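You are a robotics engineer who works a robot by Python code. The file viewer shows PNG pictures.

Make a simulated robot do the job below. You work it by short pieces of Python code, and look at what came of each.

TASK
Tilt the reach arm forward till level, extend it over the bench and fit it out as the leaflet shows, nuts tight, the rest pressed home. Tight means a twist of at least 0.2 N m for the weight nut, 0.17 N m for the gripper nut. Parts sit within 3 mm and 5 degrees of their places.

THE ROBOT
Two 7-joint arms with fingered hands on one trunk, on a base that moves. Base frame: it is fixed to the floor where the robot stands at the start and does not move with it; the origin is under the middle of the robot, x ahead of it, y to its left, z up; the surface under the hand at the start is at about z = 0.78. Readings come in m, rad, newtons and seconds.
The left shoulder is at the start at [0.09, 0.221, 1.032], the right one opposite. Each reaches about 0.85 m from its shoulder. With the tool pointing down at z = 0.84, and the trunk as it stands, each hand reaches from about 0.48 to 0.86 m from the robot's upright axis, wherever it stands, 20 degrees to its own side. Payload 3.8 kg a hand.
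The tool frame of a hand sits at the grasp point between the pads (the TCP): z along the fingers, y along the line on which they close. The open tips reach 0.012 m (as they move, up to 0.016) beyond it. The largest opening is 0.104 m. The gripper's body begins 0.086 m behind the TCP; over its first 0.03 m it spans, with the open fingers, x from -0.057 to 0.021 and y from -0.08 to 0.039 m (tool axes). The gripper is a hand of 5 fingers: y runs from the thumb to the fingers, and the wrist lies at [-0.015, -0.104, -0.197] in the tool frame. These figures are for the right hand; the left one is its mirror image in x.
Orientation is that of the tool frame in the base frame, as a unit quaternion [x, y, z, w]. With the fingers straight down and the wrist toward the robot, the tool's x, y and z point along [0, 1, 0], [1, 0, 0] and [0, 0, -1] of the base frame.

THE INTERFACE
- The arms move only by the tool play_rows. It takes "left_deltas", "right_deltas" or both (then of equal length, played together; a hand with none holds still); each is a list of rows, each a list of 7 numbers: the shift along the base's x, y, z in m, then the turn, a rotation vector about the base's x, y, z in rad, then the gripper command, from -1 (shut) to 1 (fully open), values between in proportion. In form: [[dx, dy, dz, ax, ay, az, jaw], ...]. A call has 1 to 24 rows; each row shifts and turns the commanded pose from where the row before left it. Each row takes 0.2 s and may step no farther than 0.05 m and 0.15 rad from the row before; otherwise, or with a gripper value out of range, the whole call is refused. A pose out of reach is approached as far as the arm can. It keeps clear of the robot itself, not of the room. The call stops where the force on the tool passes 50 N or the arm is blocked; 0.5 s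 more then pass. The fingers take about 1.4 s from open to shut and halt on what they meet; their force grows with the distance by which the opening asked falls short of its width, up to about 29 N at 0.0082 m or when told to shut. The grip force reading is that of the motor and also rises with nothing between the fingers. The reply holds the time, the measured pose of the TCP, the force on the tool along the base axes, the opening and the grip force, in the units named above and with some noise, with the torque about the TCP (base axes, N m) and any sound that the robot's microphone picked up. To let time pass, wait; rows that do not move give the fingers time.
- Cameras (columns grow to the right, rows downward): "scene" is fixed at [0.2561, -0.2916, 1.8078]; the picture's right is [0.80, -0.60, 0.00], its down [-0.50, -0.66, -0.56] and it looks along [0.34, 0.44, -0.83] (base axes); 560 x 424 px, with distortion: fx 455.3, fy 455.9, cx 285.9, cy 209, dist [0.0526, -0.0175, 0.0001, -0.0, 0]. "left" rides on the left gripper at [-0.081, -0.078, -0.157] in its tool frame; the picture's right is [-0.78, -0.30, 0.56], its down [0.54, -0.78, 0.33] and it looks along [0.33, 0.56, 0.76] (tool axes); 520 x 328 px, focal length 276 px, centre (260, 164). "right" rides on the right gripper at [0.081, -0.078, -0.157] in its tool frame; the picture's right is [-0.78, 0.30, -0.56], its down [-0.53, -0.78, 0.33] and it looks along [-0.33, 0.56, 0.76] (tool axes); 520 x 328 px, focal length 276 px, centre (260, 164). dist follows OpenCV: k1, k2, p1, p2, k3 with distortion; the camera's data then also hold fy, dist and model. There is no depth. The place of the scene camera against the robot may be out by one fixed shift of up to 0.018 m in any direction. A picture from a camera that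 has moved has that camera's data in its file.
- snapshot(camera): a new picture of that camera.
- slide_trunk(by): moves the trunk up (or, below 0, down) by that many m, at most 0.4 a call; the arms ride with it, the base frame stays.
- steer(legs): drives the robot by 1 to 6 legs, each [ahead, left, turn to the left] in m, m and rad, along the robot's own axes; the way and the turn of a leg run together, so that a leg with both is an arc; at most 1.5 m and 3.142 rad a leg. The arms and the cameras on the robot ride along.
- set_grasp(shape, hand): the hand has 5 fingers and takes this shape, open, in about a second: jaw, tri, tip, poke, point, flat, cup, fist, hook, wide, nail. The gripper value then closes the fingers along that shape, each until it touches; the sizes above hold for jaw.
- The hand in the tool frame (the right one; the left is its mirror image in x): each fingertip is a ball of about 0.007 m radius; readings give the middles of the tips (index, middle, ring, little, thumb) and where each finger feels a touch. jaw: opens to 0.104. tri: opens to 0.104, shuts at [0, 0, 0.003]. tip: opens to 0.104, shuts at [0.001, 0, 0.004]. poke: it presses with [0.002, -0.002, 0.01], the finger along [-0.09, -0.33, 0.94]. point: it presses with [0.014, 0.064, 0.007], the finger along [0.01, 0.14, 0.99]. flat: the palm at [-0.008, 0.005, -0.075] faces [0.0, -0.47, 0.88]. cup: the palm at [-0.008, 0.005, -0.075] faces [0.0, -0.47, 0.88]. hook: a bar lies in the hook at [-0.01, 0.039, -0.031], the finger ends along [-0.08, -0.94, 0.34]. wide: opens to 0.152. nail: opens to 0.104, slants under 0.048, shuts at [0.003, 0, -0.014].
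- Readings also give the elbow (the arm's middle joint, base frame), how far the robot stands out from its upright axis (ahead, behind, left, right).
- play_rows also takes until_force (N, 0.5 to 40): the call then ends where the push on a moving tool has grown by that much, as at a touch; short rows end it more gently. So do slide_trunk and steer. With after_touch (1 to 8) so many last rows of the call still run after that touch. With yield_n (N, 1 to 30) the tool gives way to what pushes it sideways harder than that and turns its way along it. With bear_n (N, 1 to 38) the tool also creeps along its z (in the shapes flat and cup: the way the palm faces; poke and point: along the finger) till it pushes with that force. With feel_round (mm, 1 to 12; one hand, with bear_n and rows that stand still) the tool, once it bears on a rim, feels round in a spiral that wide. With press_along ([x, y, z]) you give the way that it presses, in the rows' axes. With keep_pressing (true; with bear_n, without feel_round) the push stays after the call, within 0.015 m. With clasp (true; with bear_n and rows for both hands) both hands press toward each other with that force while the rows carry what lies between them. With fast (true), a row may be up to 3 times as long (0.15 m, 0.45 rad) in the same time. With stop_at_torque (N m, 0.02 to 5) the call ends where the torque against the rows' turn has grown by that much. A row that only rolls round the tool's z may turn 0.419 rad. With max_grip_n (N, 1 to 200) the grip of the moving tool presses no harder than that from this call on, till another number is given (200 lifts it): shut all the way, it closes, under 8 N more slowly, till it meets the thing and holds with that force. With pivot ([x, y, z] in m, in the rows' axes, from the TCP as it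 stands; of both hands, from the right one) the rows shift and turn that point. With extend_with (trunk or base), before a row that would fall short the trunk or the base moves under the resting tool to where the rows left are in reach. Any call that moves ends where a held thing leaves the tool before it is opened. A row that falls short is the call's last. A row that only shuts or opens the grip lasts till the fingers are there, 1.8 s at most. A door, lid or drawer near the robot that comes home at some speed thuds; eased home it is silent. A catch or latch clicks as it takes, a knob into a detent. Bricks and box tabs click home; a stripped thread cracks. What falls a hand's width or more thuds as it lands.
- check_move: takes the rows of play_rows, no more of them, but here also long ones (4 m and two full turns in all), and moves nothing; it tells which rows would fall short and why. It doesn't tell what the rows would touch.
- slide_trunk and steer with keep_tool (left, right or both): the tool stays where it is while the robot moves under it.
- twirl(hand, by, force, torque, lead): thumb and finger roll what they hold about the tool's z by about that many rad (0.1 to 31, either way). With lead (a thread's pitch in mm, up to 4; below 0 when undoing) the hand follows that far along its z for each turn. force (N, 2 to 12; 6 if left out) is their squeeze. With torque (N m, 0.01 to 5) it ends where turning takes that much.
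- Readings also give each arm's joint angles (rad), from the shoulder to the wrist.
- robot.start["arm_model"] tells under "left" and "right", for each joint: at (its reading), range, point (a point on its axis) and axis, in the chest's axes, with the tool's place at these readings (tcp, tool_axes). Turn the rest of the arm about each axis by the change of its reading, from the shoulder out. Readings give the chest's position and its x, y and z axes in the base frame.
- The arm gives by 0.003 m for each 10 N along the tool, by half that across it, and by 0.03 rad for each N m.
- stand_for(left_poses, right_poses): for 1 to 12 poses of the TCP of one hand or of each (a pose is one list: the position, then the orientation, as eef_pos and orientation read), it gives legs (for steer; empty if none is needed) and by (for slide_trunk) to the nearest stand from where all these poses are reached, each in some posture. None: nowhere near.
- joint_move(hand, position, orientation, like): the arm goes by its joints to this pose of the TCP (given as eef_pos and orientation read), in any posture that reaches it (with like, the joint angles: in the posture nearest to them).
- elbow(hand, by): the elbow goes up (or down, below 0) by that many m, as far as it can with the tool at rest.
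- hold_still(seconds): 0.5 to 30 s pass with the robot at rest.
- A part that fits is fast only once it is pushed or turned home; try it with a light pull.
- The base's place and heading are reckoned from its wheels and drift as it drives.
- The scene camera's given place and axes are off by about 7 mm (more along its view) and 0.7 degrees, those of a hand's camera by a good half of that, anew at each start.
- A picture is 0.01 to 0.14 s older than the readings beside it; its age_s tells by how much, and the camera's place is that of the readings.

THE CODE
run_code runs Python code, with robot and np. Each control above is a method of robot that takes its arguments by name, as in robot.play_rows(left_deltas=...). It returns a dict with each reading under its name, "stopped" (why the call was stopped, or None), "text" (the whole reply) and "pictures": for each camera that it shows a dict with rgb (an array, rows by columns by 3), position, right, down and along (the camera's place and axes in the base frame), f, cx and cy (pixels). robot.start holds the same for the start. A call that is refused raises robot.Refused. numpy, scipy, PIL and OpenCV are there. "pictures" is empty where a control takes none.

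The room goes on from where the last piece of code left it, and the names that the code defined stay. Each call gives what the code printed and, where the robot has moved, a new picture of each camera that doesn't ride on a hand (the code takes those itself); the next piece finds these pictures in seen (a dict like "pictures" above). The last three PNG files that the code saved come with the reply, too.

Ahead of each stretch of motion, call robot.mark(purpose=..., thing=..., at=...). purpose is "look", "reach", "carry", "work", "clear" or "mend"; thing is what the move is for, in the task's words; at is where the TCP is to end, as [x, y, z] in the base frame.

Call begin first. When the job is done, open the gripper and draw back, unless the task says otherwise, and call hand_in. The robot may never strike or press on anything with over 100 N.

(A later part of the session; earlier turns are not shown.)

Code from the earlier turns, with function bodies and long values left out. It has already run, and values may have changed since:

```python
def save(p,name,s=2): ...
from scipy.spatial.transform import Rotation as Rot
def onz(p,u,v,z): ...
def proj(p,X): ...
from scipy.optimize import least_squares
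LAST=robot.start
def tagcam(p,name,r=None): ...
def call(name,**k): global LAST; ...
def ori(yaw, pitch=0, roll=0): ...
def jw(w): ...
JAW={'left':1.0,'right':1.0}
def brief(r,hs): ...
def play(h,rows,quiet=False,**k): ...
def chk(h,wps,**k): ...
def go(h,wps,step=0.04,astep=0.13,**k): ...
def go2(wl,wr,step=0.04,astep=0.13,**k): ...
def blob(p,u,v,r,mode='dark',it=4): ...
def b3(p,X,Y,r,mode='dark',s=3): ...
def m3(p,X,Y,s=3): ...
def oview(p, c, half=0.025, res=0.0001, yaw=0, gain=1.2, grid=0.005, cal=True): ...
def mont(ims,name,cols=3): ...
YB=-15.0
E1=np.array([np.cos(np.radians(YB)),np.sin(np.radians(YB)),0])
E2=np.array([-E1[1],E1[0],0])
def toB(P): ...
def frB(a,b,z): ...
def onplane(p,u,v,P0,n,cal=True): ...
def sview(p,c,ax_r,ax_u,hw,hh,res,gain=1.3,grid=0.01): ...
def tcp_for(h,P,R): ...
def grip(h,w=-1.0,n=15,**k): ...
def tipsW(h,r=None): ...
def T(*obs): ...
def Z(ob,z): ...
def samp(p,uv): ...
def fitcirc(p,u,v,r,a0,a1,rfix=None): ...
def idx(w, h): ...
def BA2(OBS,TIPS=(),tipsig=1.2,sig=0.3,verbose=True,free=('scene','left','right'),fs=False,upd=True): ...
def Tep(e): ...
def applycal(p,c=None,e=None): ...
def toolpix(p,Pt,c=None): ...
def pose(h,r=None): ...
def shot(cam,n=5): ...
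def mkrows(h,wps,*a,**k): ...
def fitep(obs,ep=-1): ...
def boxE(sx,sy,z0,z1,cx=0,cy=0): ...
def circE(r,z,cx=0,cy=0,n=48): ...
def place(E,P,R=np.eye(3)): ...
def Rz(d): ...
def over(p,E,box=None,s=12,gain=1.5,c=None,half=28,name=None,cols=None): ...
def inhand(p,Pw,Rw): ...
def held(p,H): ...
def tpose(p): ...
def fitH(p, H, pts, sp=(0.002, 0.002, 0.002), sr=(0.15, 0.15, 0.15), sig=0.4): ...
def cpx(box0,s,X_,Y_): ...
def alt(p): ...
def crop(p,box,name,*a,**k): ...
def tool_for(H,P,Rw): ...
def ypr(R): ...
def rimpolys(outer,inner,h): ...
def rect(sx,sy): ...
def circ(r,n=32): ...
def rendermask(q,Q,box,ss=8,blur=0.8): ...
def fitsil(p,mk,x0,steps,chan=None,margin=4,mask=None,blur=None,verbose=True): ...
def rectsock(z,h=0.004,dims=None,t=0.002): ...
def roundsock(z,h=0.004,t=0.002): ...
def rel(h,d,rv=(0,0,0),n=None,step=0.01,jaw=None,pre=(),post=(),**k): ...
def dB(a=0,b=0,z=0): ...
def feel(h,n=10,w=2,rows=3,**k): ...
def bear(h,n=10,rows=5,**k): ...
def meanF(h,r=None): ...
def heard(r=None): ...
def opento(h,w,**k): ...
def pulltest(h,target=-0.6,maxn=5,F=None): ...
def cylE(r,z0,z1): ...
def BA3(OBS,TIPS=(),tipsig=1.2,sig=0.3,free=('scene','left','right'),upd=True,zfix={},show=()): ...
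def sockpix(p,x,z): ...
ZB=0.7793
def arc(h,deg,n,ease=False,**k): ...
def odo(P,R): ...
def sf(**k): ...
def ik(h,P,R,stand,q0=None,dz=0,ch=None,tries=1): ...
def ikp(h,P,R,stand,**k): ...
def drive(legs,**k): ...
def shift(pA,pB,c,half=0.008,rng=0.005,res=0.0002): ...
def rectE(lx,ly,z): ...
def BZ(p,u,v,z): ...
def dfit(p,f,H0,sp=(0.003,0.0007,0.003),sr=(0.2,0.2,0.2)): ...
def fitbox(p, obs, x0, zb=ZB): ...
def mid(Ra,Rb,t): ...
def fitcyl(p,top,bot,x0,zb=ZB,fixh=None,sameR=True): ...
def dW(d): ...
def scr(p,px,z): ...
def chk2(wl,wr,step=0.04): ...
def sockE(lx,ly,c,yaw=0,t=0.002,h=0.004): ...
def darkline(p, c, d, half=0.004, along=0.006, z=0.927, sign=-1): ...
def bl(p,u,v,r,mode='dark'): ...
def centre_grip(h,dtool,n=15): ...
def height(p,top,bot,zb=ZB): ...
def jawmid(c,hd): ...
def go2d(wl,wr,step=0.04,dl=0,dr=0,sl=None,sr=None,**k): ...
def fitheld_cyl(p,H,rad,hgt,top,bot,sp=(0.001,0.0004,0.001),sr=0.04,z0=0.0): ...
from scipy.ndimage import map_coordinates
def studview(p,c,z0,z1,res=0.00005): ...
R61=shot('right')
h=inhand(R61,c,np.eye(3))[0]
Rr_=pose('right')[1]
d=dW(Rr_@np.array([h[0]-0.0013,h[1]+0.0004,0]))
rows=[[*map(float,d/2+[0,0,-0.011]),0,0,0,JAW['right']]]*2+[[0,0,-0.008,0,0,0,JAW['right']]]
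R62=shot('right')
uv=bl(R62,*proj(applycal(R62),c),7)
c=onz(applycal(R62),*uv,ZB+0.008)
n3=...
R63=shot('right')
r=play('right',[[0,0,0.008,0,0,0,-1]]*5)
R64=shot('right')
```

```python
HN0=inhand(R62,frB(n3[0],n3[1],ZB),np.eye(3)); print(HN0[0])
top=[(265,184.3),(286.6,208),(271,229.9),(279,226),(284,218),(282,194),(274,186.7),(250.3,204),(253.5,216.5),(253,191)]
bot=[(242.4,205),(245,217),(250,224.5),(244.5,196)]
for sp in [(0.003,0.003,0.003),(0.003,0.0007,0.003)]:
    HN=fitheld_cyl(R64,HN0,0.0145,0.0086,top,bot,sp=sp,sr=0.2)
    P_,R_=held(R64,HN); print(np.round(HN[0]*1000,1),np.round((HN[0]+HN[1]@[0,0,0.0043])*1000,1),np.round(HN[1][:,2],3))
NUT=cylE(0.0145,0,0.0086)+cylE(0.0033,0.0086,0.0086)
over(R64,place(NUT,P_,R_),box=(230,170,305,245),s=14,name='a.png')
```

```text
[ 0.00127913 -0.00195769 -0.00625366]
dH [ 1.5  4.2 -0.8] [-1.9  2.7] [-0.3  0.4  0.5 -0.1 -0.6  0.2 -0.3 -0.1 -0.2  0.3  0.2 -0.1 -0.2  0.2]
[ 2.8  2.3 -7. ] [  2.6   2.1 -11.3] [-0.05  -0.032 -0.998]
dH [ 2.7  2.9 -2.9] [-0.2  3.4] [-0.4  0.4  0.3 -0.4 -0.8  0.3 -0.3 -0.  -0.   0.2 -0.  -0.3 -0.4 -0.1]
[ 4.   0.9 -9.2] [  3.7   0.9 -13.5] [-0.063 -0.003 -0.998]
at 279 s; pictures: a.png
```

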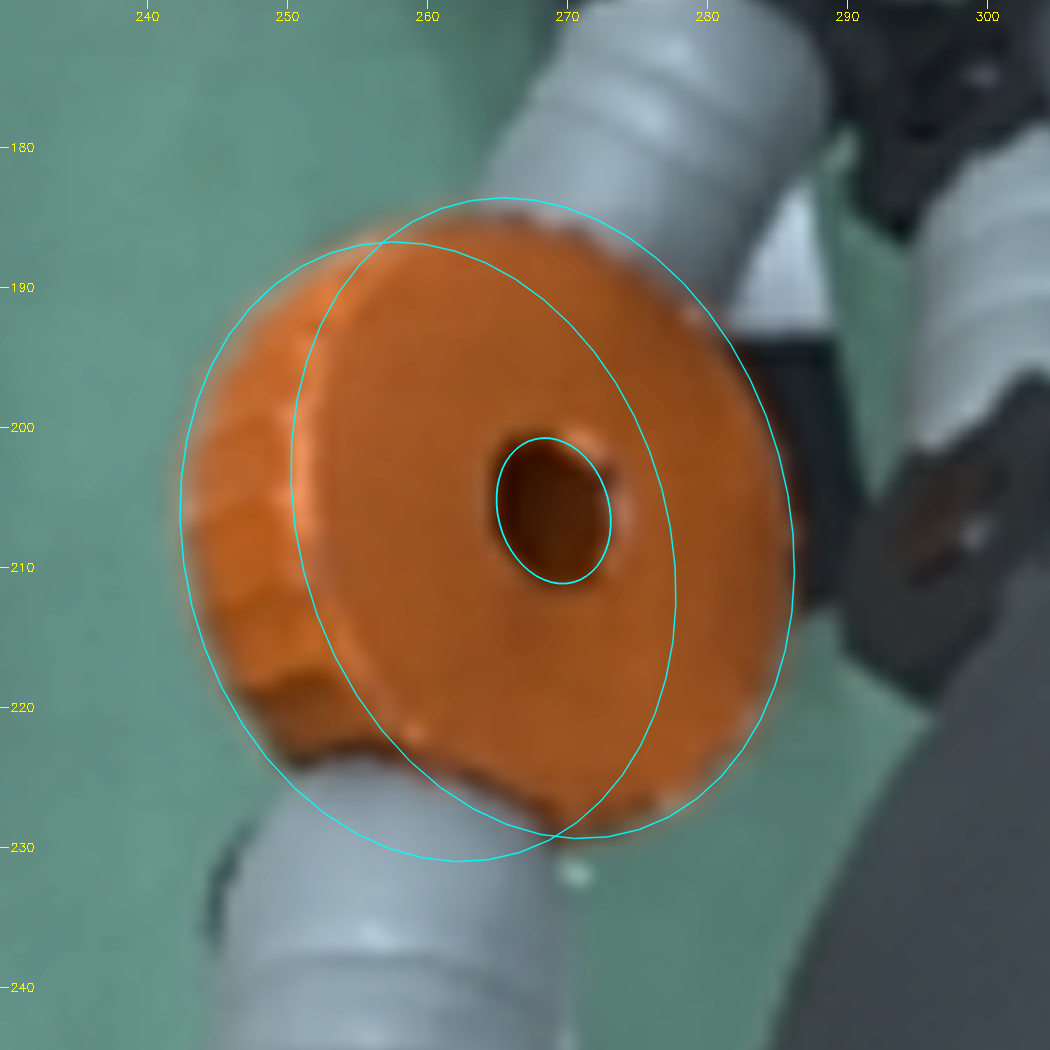

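```python
L53=shot('left'); S24=shot('scene')
print(proj(applycal(L53),P_),proj(applycal(S24),P_))
save(L53,'a.png',2)
HNa=fitheld_cyl(R64,HN0,0.0145,0.0086,top,bot,sp=(0.003,0.003,0.003),sr=0.2)
ims=[over(S24,place(NUT,*held(R64,H_)),c=P_,half=14,s=20,name='/tmp/x.png',gain=1.8) for H_ in (HNa,HN)]
mont(ims,'b.png',2)
```

```text
[711.88688316 110.26389163] [186.68925802 105.40937298]
dH [ 1.5  4.2 -0.8] [-1.9  2.7] [-0.3  0.4  0.5 -0.1 -0.6  0.2 -0.3 -0.1 -0.2  0.3  0.2 -0.1 -0.2  0.2]
at 279 s; pictures: a.png, x.png, b.png
```

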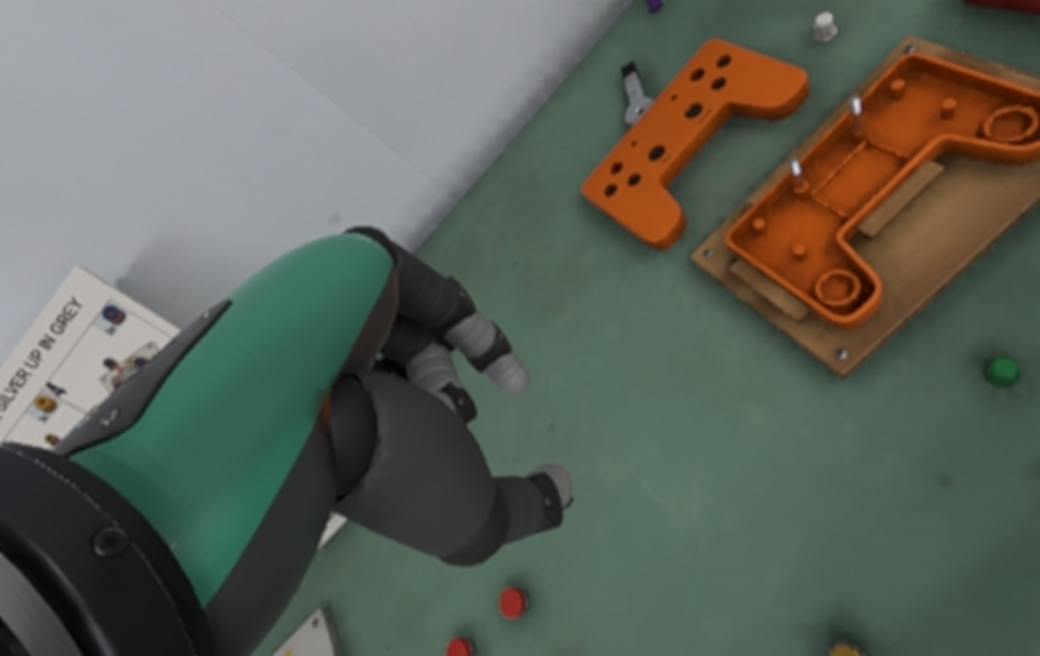

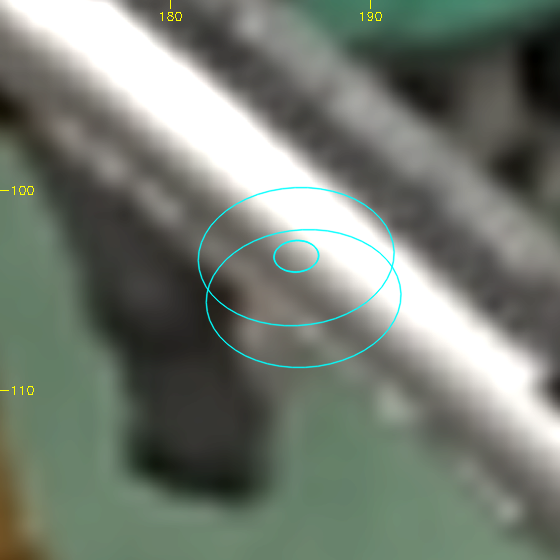

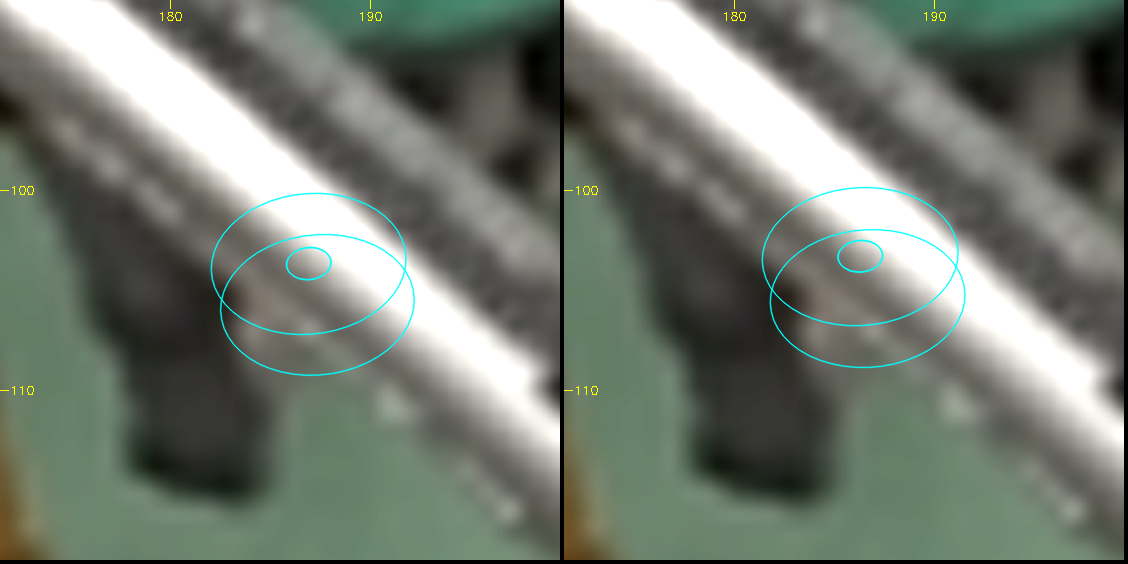

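```python
HN=(np.array([0.0035,0.0010,-0.0087]),Rot.from_matrix([HNa[1],HN[1]]).mean().as_matrix())
RS_=ori(YB+25,0,0)
Pt=frB(0.003,0.059,0.961+0.030)-RS_@HN[0]
Pr_,Rr_=pose('right')
wr=[(frB(-0.19,0.33,0.87),Rr_,-1),(frB(-0.08,0.17,0.98),mid(Rr_,RS_,0.7),-1),(Pt+[0,0,0.005]-E1*0.01+E2*0.015,RS_,-1),(Pt,RS_,-1)]
print(robot.check_move(right_deltas=mkrows('right',wr,0.035,0.13))['text'].split('\n')[0][:300])
go('right',wr,step=0.035,max_grip_n=9)
R65=shot('right'); S25=shot('scene')
P_,R_=held(R65,HN); print(toB(P_)*1000,LAST['right_fingertips'])
E=place(NUT,P_,R_)+place(cylE(0.003,0,0.012)+cylE(0.02,0,0),frB(0.003,0.059,0.949))
over(R65,E,box=(195,170,305,260),s=11,name='a.png')
over(S25,E,c=P_-[0,0,0.02],half=22,s=18,name='b.png',gain=1.5)
```

```text
every row is in reach
right p [0.7771 0.344  0.9842] F [0.3, -0.7, -0.9] T [-0.03, 0.02, 0.02] w 0.0207 gf 9.0 q [1.758, 0.785, -1.018, 1.965, 1.276, -1.543, 0.66]
stopped: None | time_s: 282.0 | right_touch: [[0.0027, 0.0136, -0.0136], -, -, -, [0.001, -0.0139, -0.0142]] | right joints allow a turn about the tool's z of: [2.793, -2.443]
[  3.26517231  58.2654558  992.52257385] [[0.0028, 0.0171, -0.0143], [-0.0089, -0.0021, -0.0602], [-0.0252, -0.004, -0.0655], [-0.0367, -0.0045, -0.0697], [0.002, -0.0196, -0.015]]
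at 282 s; pictures: scene, a.png, b.png
```

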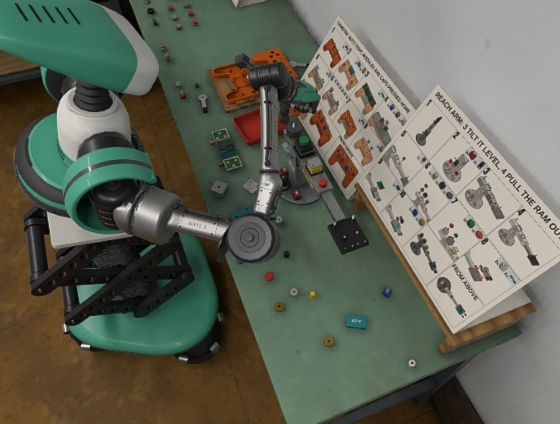

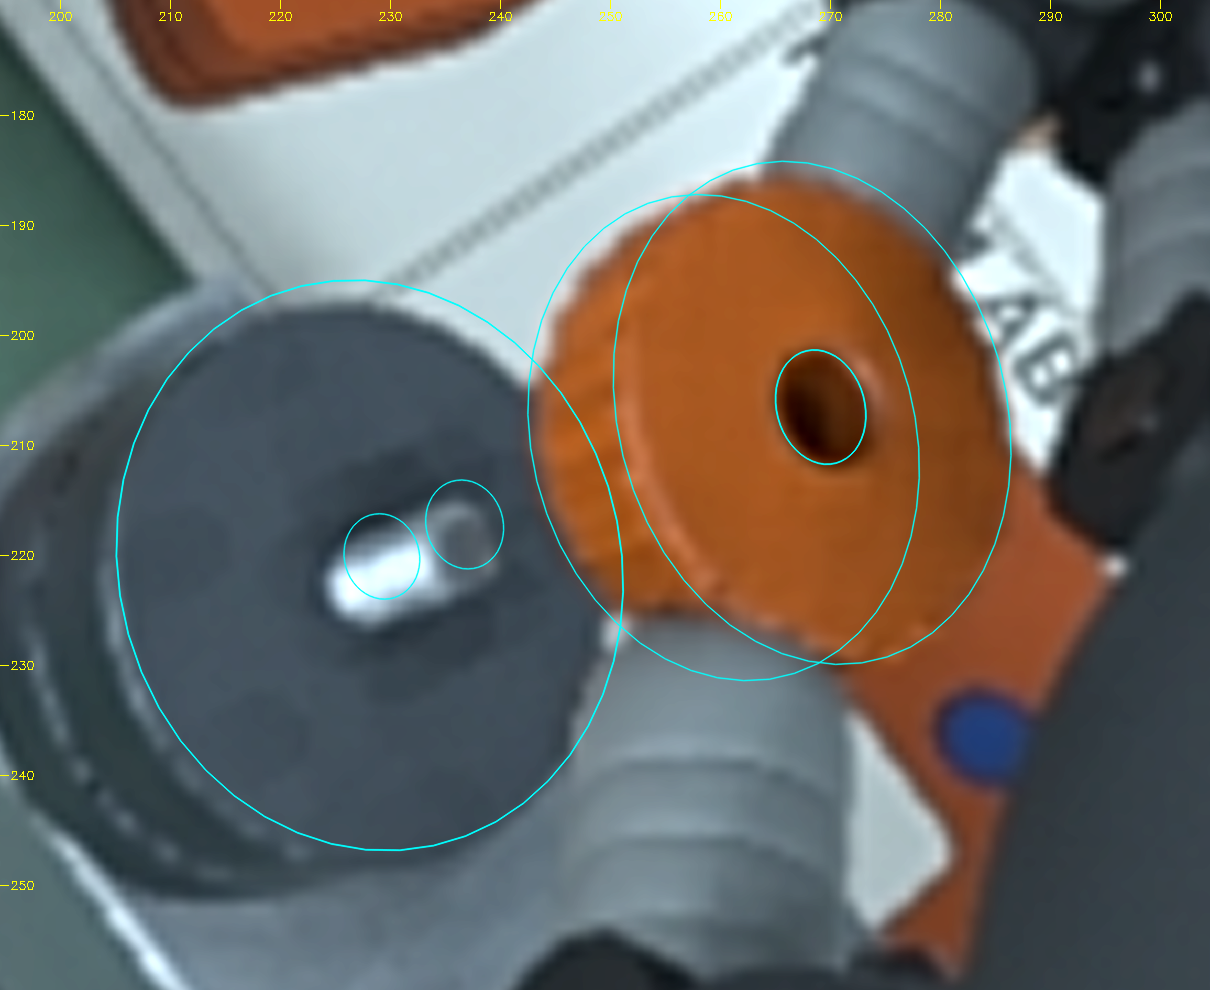

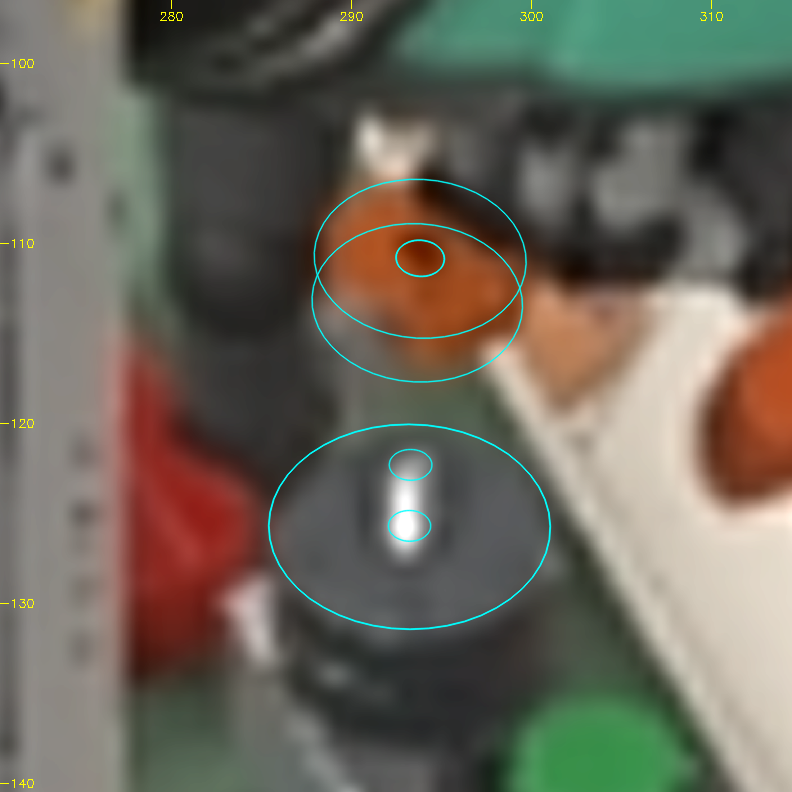

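```python
top=[(266,185.6),(286,210),(272,230),(280,227),(283.3,200),(276,189),(251.3,205),(254.5,218),(253,194)]
bot=[(243.2,208),(246,219.5),(250,225),(245,198)]
HN2=fitheld_cyl(R65,HN,0.0143,0.0086,top,bot,sp=(0.002,0.0005,0.002),sr=0.2)
P_,R_=held(R65,HN2); print(np.round(HN2[0]*1000,1),np.round(HN2[1][:,2],3),toB(P_)*1000)
st=BZ(R65,236.3,219,0.961); print(st,BZ(R65,228,222.5,0.949))
```

```text
dH [-0.7 -0.1  1. ] [1.9 0.6] [-0.1  0.1 -0.   0.1 -0.3  0.3 -0.1  0.1  0.1 -0.   0.  -0.2 -0.1]
[ 2.8  0.9 -7.7] [-0.068  0.016 -0.998] [  3.51840532  57.56101387 991.52204449]
[  1.8  58.2 961. ] [9.00e-01 5.83e+01 9.49e+02]
at 282 s; pictures: none, as the robot has not moved
```

```python
d=dW(dB(-0.0017,0.0006,-0.026))
play('right',[[*map(float,d/3),0,0,0,-1]]*3)
r=play('right',[[0,0,-0.002,0,0,0,-1]]*6,until_force=1.5)
R66=shot('right'); S26=shot('scene')
P_,R_=held(R66,HN2); print(toB(P_)*1000, toB(pose('right')[0])*1000)
E=place(NUT,P_,R_)+place(cylE(0.02,0,0),frB(0.001,0.0583,0.949))
over(R66,E,box=(205,170,315,260),s=11,name='a.png')
over(S26,E,c=P_-[0,0,0.005],half=18,s=22,name='b.png',gain=1.5)
```

```text
right p [0.7757 0.3448 0.9577] F [0.0, 0.2, -0.7] T [0.02, 0.0, 0.02] w 0.0202 gf 8.8 q [1.702, 0.812, -1.037, 2.014, 1.23, -1.501, 0.679]
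stopped: None | time_s: 282.9 | right_touch: [[0.0033, 0.0128, -0.0136], -, -, -, [0.0024, -0.0139, -0.0149]] | right joints allow a turn about the tool's z of: [2.793, -2.967]
right p [0.776  0.3451 0.9575] F [-0.3, -0.4, 0.4] T [-0.03, 0.01, -0.04] w 0.0199 gf 9.2 q [1.7, 0.81, -1.037, 2.012, 1.23, -1.503, 0.679]
stopped: stopped in row 2 (right hand): the force on the tool changed by as much as was asked; the commanded pose now lies on the row's line, as far along as the tool got | time_s: 283.8 | right_touch: [[0.0034, 0.0124, -0.0138], -, -, -, [0.0021, -0.0134, -0.0148]] | right joints allow a turn about the tool's z of: [2.793, -2.967] | stopped in row 2 (right hand): the force on the tool changed by as much as was asked; the commanded pose now lies on the row's line, as far along as the tool got
[  1.44880362  58.489149   964.92381976] [  2.18110326  55.17658977 957.5       ]
at 284 s; pictures: scene, a.png, b.png
```

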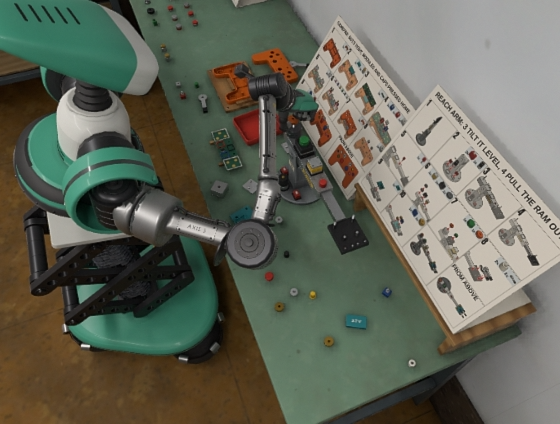

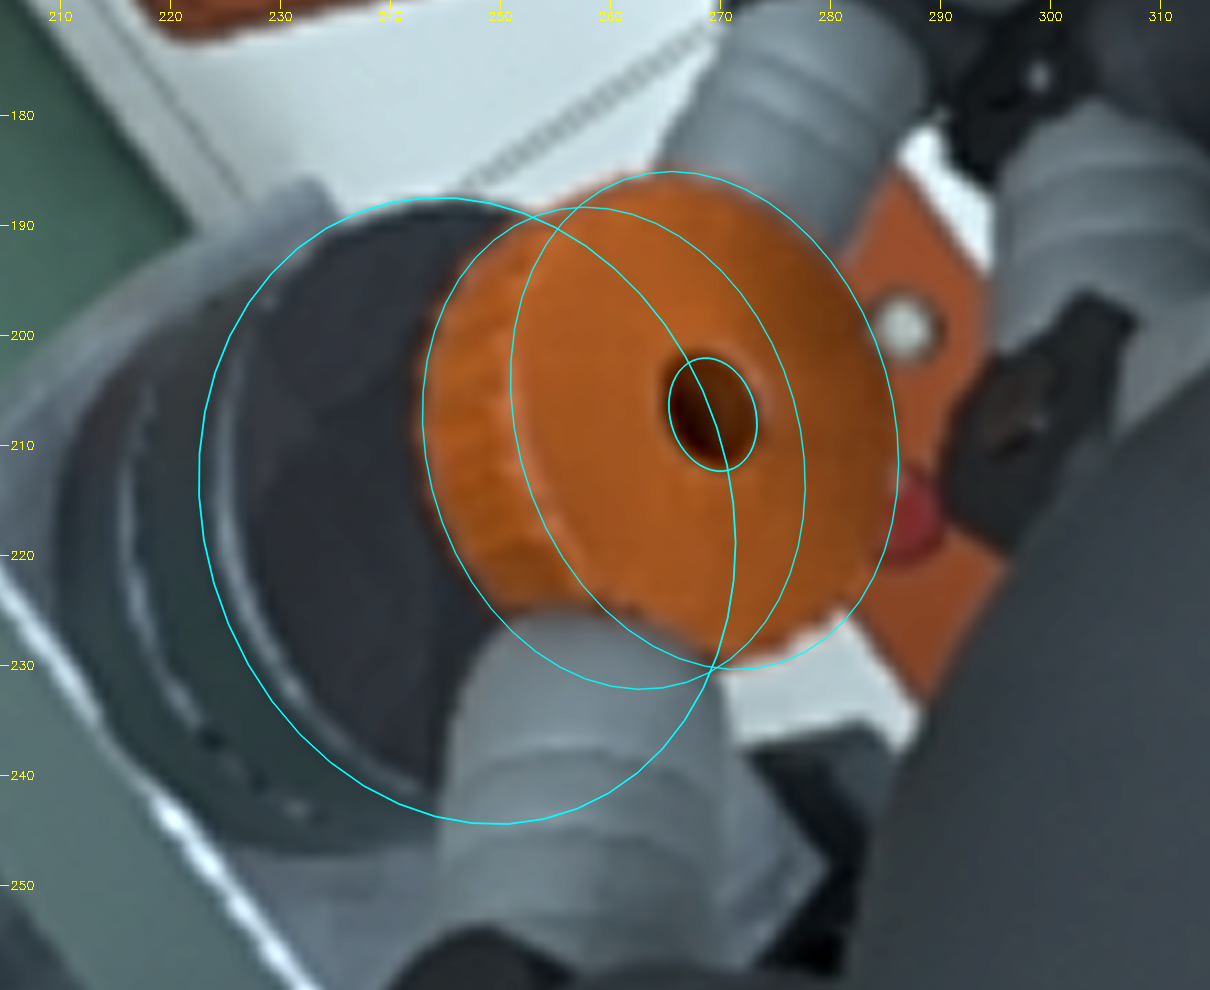

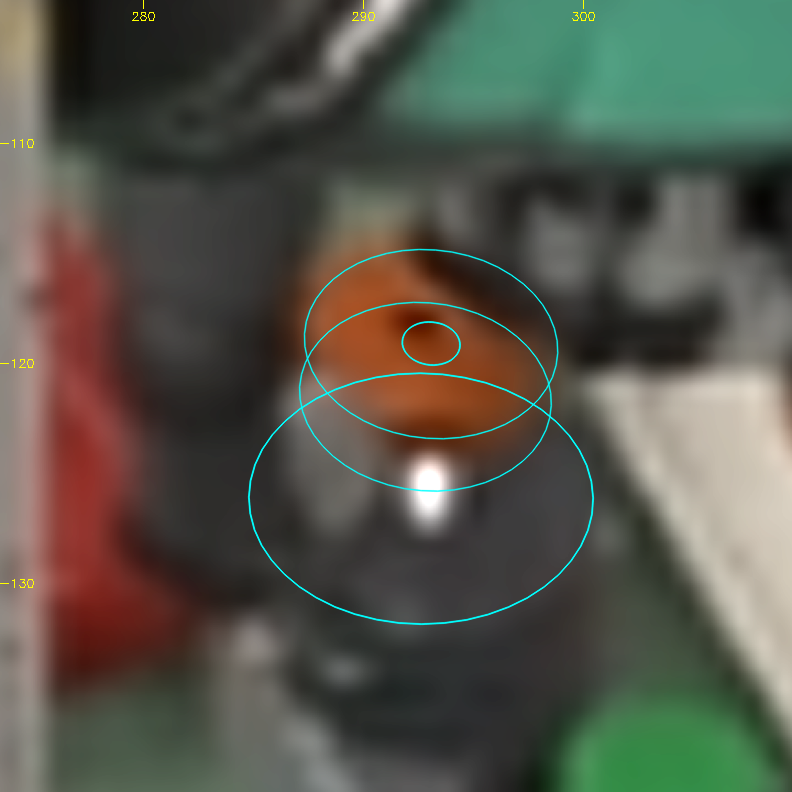

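```python
d=dW(dB(0.0013,-0.0011,-0.001))
r=play('right',[[*map(float,d),0,0,0,-1]]+[[0,0,-0.002,0,0,0,-1]]*7,until_force=3)
R67=shot('right'); S27=shot('scene')
P_,R_=held(R67,HN2); print(toB(P_)*1000, toB(pose('right')[0])*1000)
E=place(NUT,P_,R_)+place(cylE(0.02,0,0),frB(0.001,0.0583,0.949))
over(R67,E,box=(205,170,315,260),s=11,name='a.png')
over(S27,E,c=P_-[0,0,0.005],half=18,s=22,name='b.png',gain=1.5)
```

```text
right p [0.777  0.3454 0.9561] F [-0.5, 0.1, 1.9] T [0.02, -0.03, -0.03] w 0.0204 gf 8.8 q [1.698, 0.81, -1.037, 2.009, 1.229, -1.499, 0.675]
stopped: stopped in row 3 (right hand): the force on the tool changed by as much as was asked; the commanded pose now lies on the row's line, as far along as the tool got | time_s: 285.0 | right_touch: [[0.0024, 0.0137, -0.0137], -, -, -, [0.0021, -0.0132, -0.0145]] | right joints allow a turn about the tool's z of: [2.793, -2.967] | stopped in row 3 (right hand): the force on the tool changed by as much as was asked; the commanded pose now lies on the row's line, as far along as the tool got
[  3.1903451   58.72081153 963.99528779] [  3.06854971  55.72653413 956.1       ]
at 285 s; pictures: scene, a.png, b.png
```

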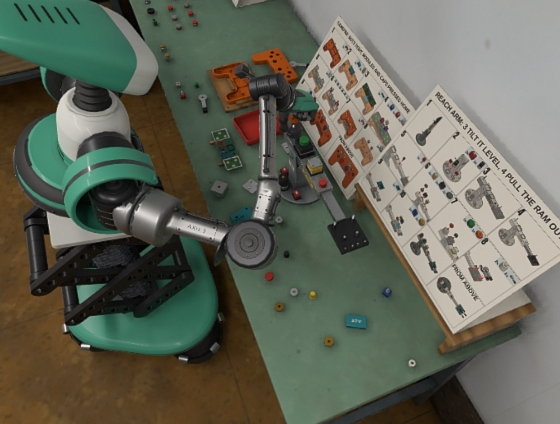

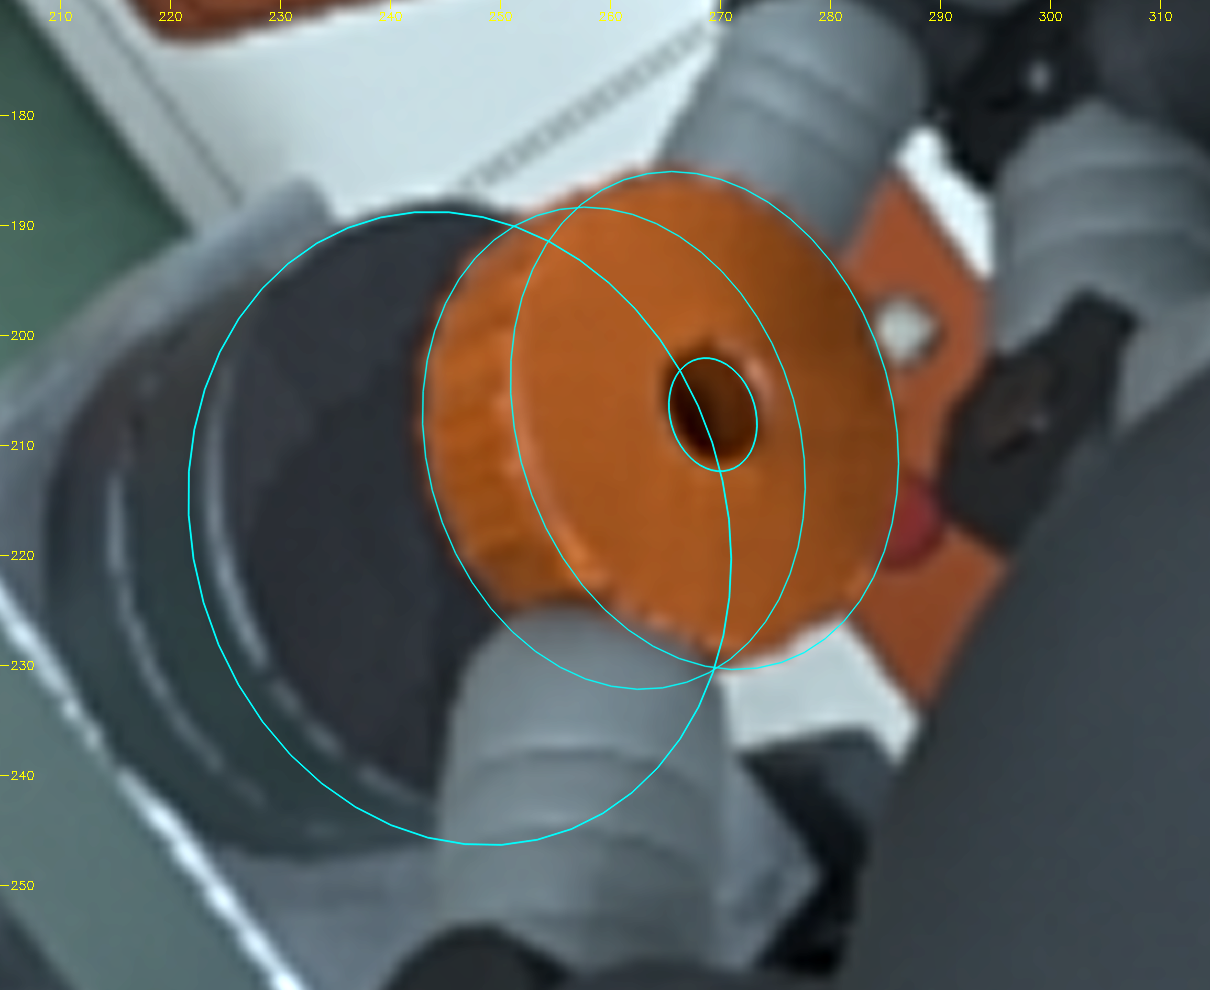

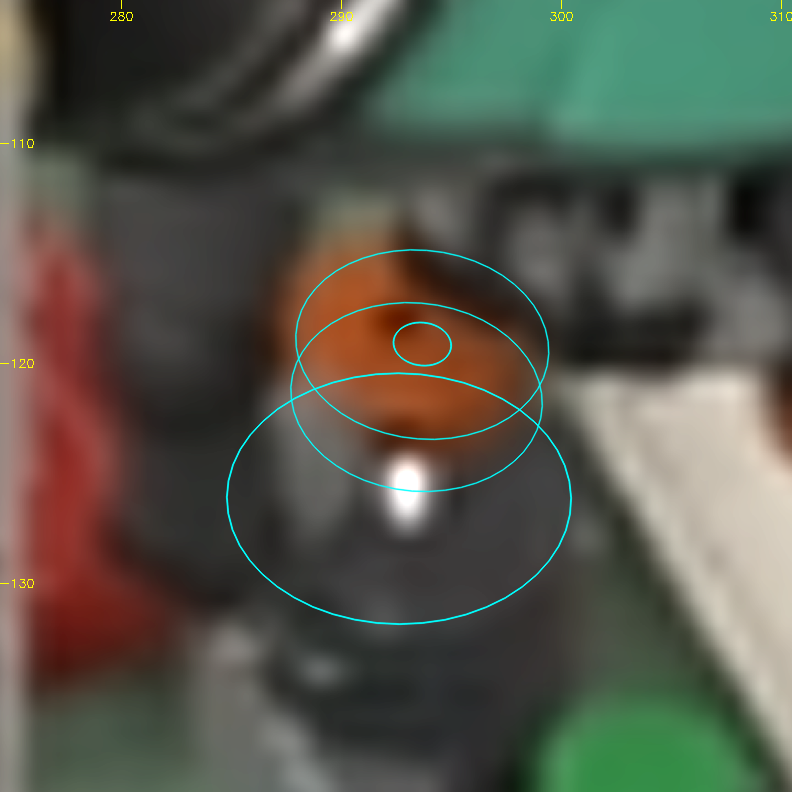

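```python
def edgepts(p,c,rad,z,angs,half=0.0025,chan=None,sign=0):
    # radial edge search about centre c (world xy) on plane z; returns B points
    pc=applycal(p); im=p['rgbf']; g=im.mean(2) if chan is None else chan(im)
    out=[]
    for a in np.radians(angs):
        d=E1*np.cos(a)+E2*np.sin(a); t=-E1*np.sin(a)+E2*np.cos(a); s=np.linspace(-half,half,51)
        pr=np.zeros(len(s))
        for y in (-0.0007,0,0.0007):
            q=proj(pc,np.array([c[0],c[1],z])+d*(rad+s)[:,None]+t*y)
            pr+=map_coordinates(g,[q[:,1],q[:,0]],order=3)
        gr=np.gradient(pr); k=np.argmax(np.abs(gr) if sign==0 else sign*gr)
        out.append(toB(np.array([c[0],c[1],z])+d*(rad+s[k]))[:2])
    return np.array(out)
def circfit(q,r=None):
    f=lambda x: np.hypot(*(q-x[:2]).T)-(x[2] if r is None else r)
    x0=np.r_[q.mean(0),0.015] if r is None else q.mean(0)
    s=least_squares(f,x0,x_scale=0.001,loss='soft_l1',f_scale=0.0002); return np.round(s.x*1000,2),np.round(np.abs(s.fun).mean()*1000,2)
a=oview(R65,frB(0.001,0.0583,0.949),half=0.03,yaw=YB,gain=2.2); b=oview(R67,frB(0.001,0.0583,0.949),half=0.03,yaw=YB,gain=2.2)
c=oview(R67,frB(0.001,0.0583,0.9635),half=0.03,yaw=YB,gain=1.5); d=oview(R67,frB(0.001,0.0583,0.973),half=0.03,yaw=YB,gain=1.5)
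mont([a,b,c,d],'a.png',2)
```

```text
at 285 s; pictures: a.png
```

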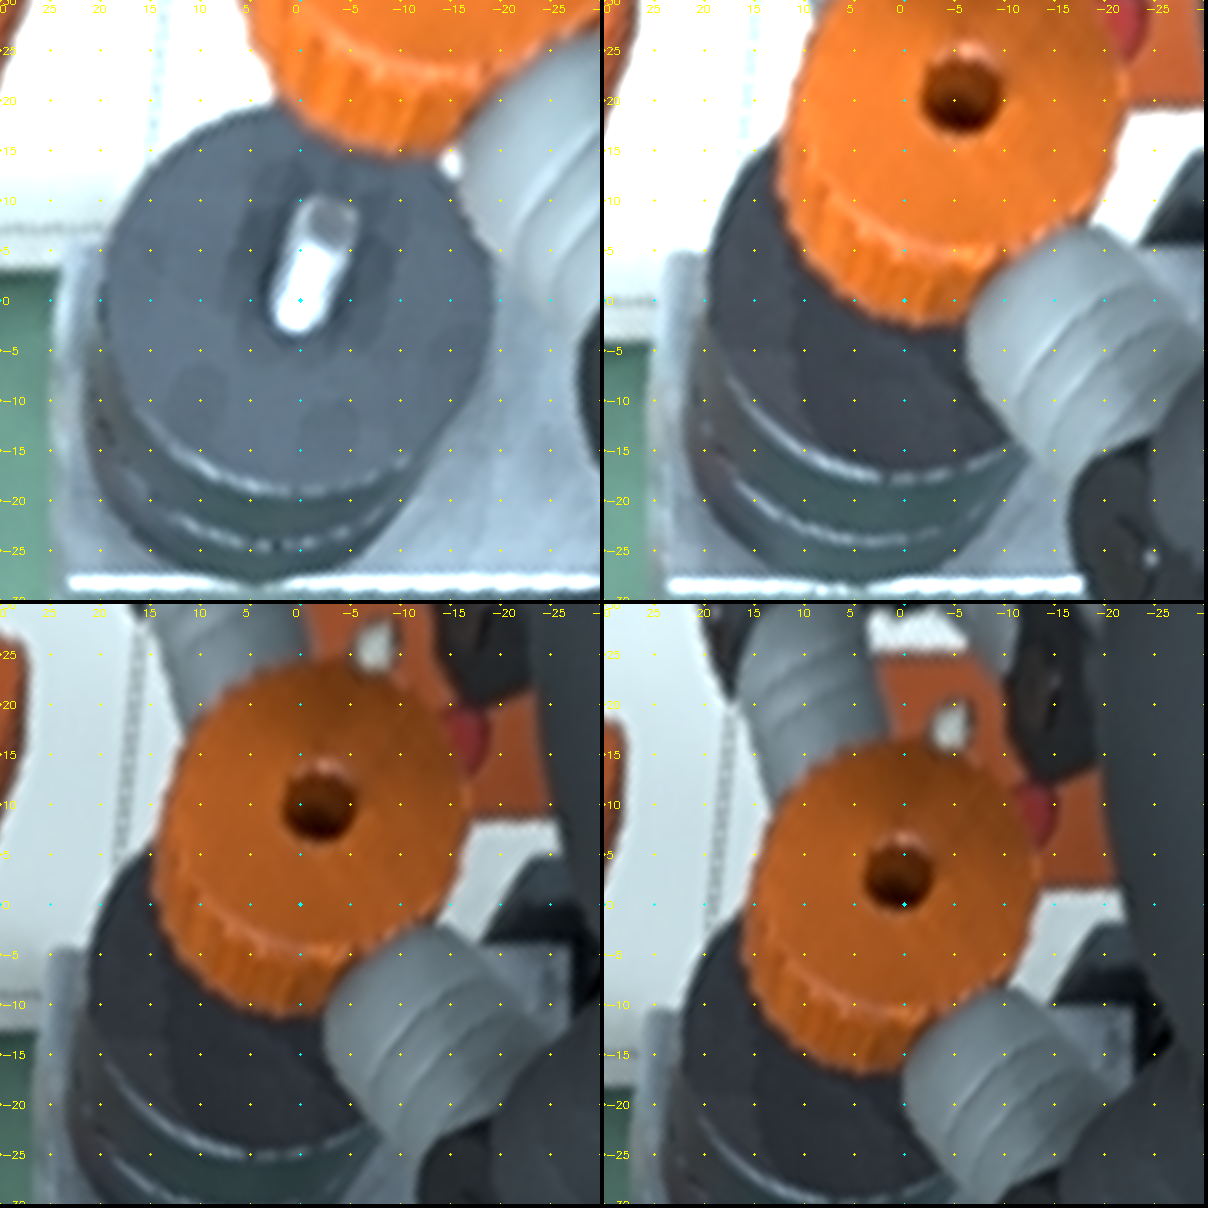

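```python
robot.mark(purpose='work',thing='weight nut',at=[float(x) for x in pose('right')[0]])
d=dW(dB(-0.0014,-0.0007,0))
r=play('right',[[*map(float,d/2),0,0,0,-1]]*2+[[0,0,0,0,0,0,-1]]*4,max_grip_n=13)
R68=shot('right'); S28=shot('scene')
b=oview(R68,frB(0.001,0.0583,0.949),half=0.03,yaw=YB,gain=2.2); d=oview(R68,frB(0.001,0.0583,0.973),half=0.03,yaw=YB,gain=1.5)
mont([b,d],'a.png',2)
print(bl(R67,269,206,7),bl(R68,269,206,7))
```

```text
right p [0.7753 0.3438 0.9556] F [0.3, 0.0, 1.6] T [-0.02, -0.02, -0.01] w 0.0201 gf 12.5 q [1.696, 0.815, -1.035, 2.014, 1.23, -1.501, 0.675]
stopped: None | time_s: 286.2 | left_mean force: [0.26, -0.03, 0.15] | right_mean force: [0.23, 0.19, 1.37] | right_touch: [[0.0029, 0.013, -0.0135], -, -, -, [0.0019, -0.0121, -0.0156]] | right joints allow a turn about the tool's z of: [2.793, -3.142]
(269.0917629906902, 206.6564310988794) (269.2923721598413, 206.3387439925255)
at 286 s; pictures: scene, a.png
```

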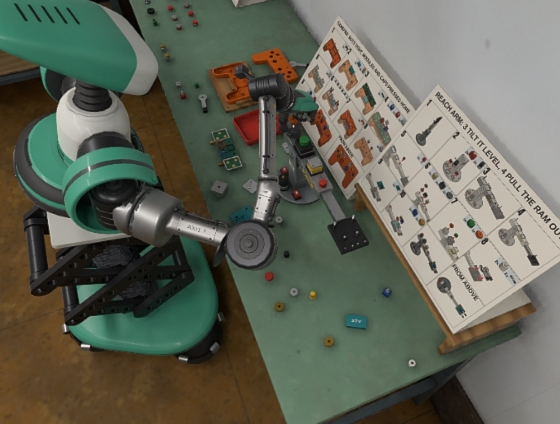

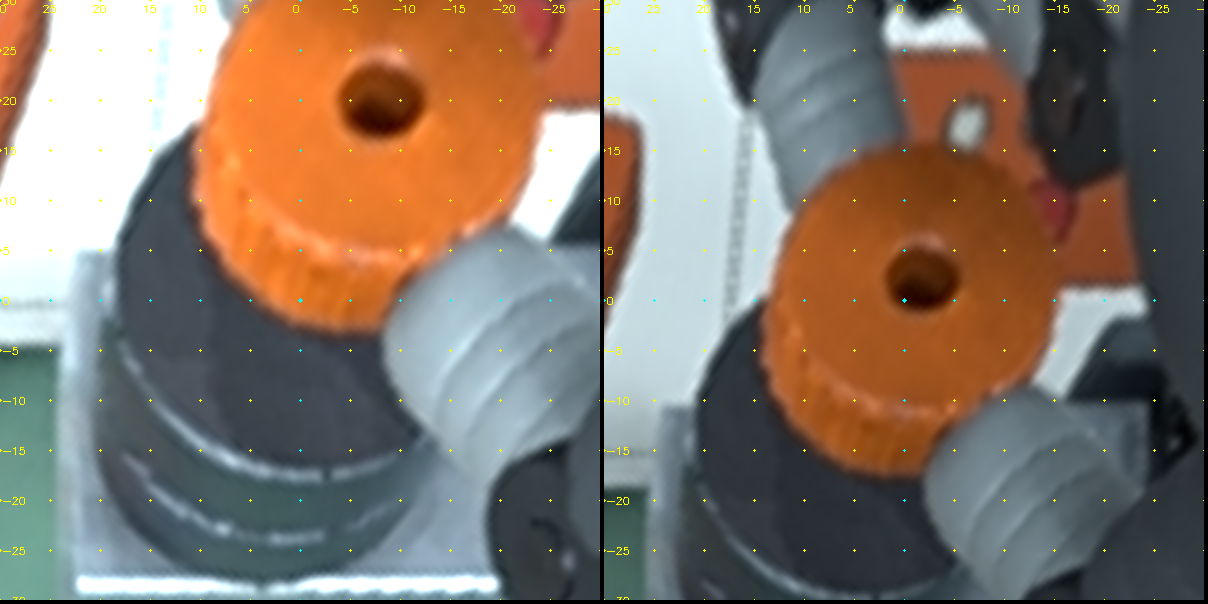

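```python
r=feel('right',4,2)
R69=shot('right'); S29=shot('scene')
b=oview(R69,frB(0.001,0.0583,0.949),half=0.03,yaw=YB,gain=2.2); d=oview(R69,frB(0.001,0.0583,0.973),half=0.03,yaw=YB,gain=1.5)
mont([b,d],'a.png',2)
crop(R69,(205,170,315,260),'b.png',s=10,gain=1.5)
print(bl(R69,269,206,7))
```

```text
right p [0.7777 0.3433 0.9449] F [0.8, -0.7, 2.3] T [0.02, 0.02, 0.02] w 0.0201 gf 13.4 q [1.665, 0.817, -1.031, 2.014, 1.213, -1.485, 0.672]
stopped: stopped in row 3 (right hand): it sank and bears again, or is held from two sides; the commanded pose is now the measured one | time_s: 296.6 | left_mean force: [-0.08, -0.01, -0.11] | right_mean force: [0.0, -0.18, 2.68] | right_touch: [[0.0037, 0.0118, -0.0143], -, -, -, [0.0014, -0.0146, -0.0152]] | right joints allow a turn about the tool's z of: [2.793, -3.142] | the right tool went since the first touch: [0.0023, -0.0007, -0.0104] | stopped in row 3 (right hand): it sank and bears again, or is held from two sides; the commanded pose is now the measured one
(269.79197483321536, 206.4985409421976)
at 297 s; pictures: scene, a.png, b.png
```

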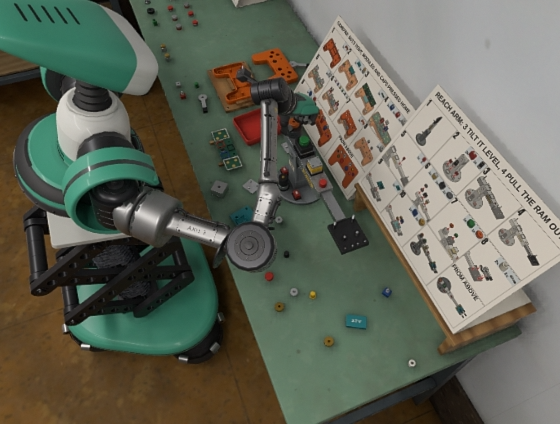

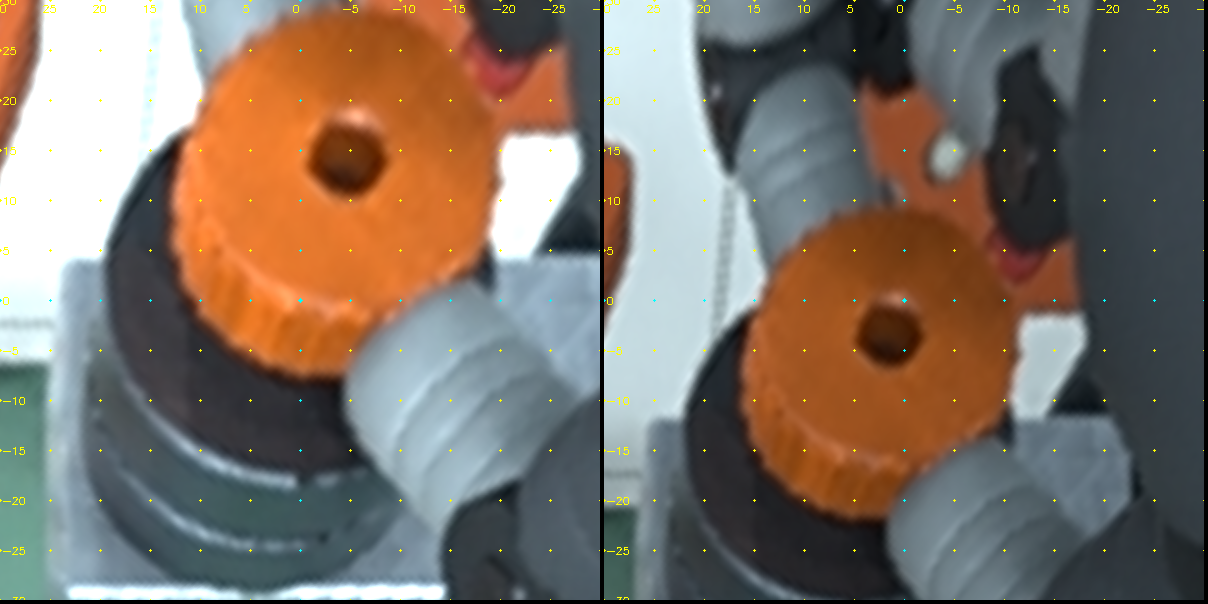

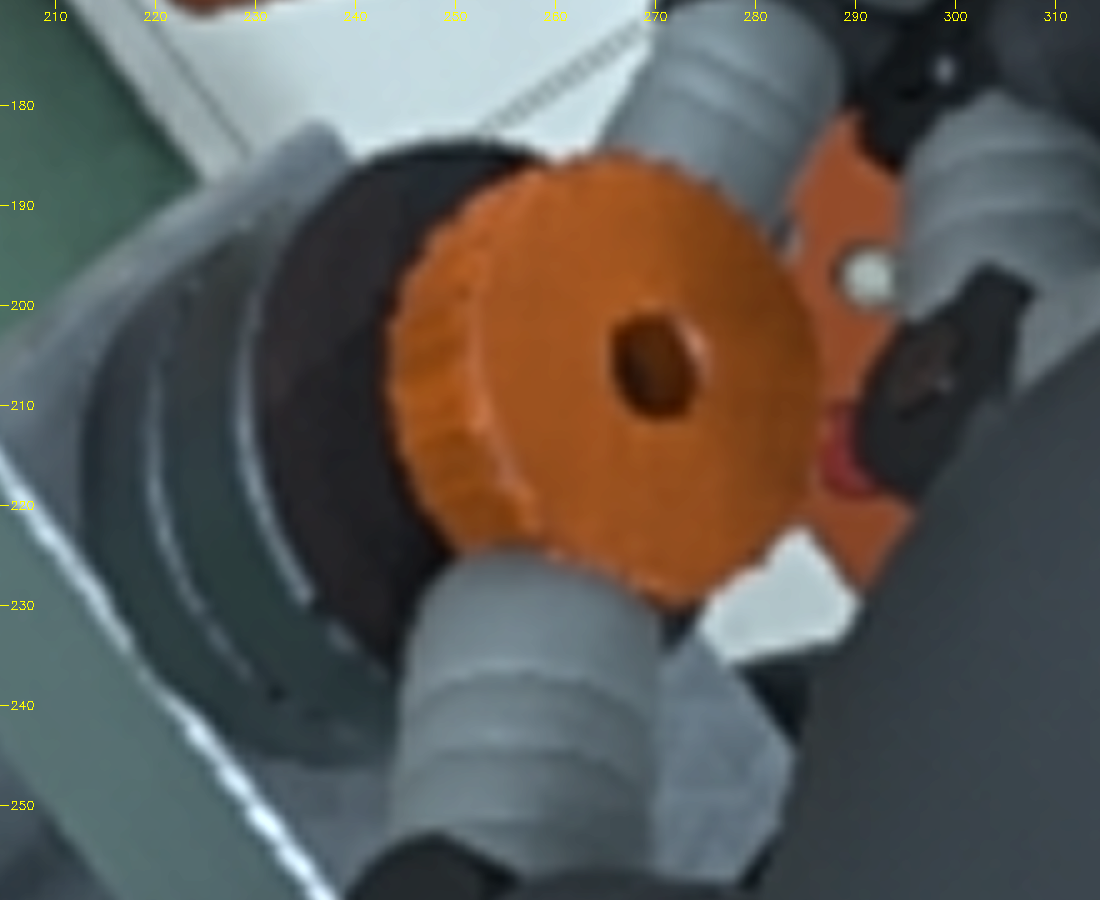

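```python
ax_=onz(applycal(R69),269.8,206.3,0.9671); print(toB(ax_), inhand(R69,ax_,np.eye(3))[0], LAST['right_fingertips'], LAST['right_touch'])
c=oview(R69,ax_,half=0.022,yaw=YB+25,gain=1.5,res=0.00005); mont([c],'a.png',1)
Pt_,Rt_=tpose(R69)
for t in np.array(LAST['right_fingertips'])[[0,4]]: print(np.round(Rz(-YB-25)@(Pt_+Rt_@t-ax_)*1000,1))
print(ypr(pose('right')[1]))
```

```text
[0.0017139  0.05825787 0.9671    ] [ 0.00429668 -0.00048681 -0.02031875] [[0.0028, 0.0171, -0.0143], [-0.0089, -0.0021, -0.0602], [-0.0253, -0.0044, -0.0663], [-0.0367, -0.0045, -0.0697], [0.0028, -0.0196, -0.0152]] [[0.0037, 0.0118, -0.0143], None, None, None, [0.0014, -0.0146, -0.0152]]
[17.6 -1.4 -6.1]
[-19.1  -1.5  -5.1]
[25.2 -0.1  0.5]
at 297 s; pictures: a.png
```

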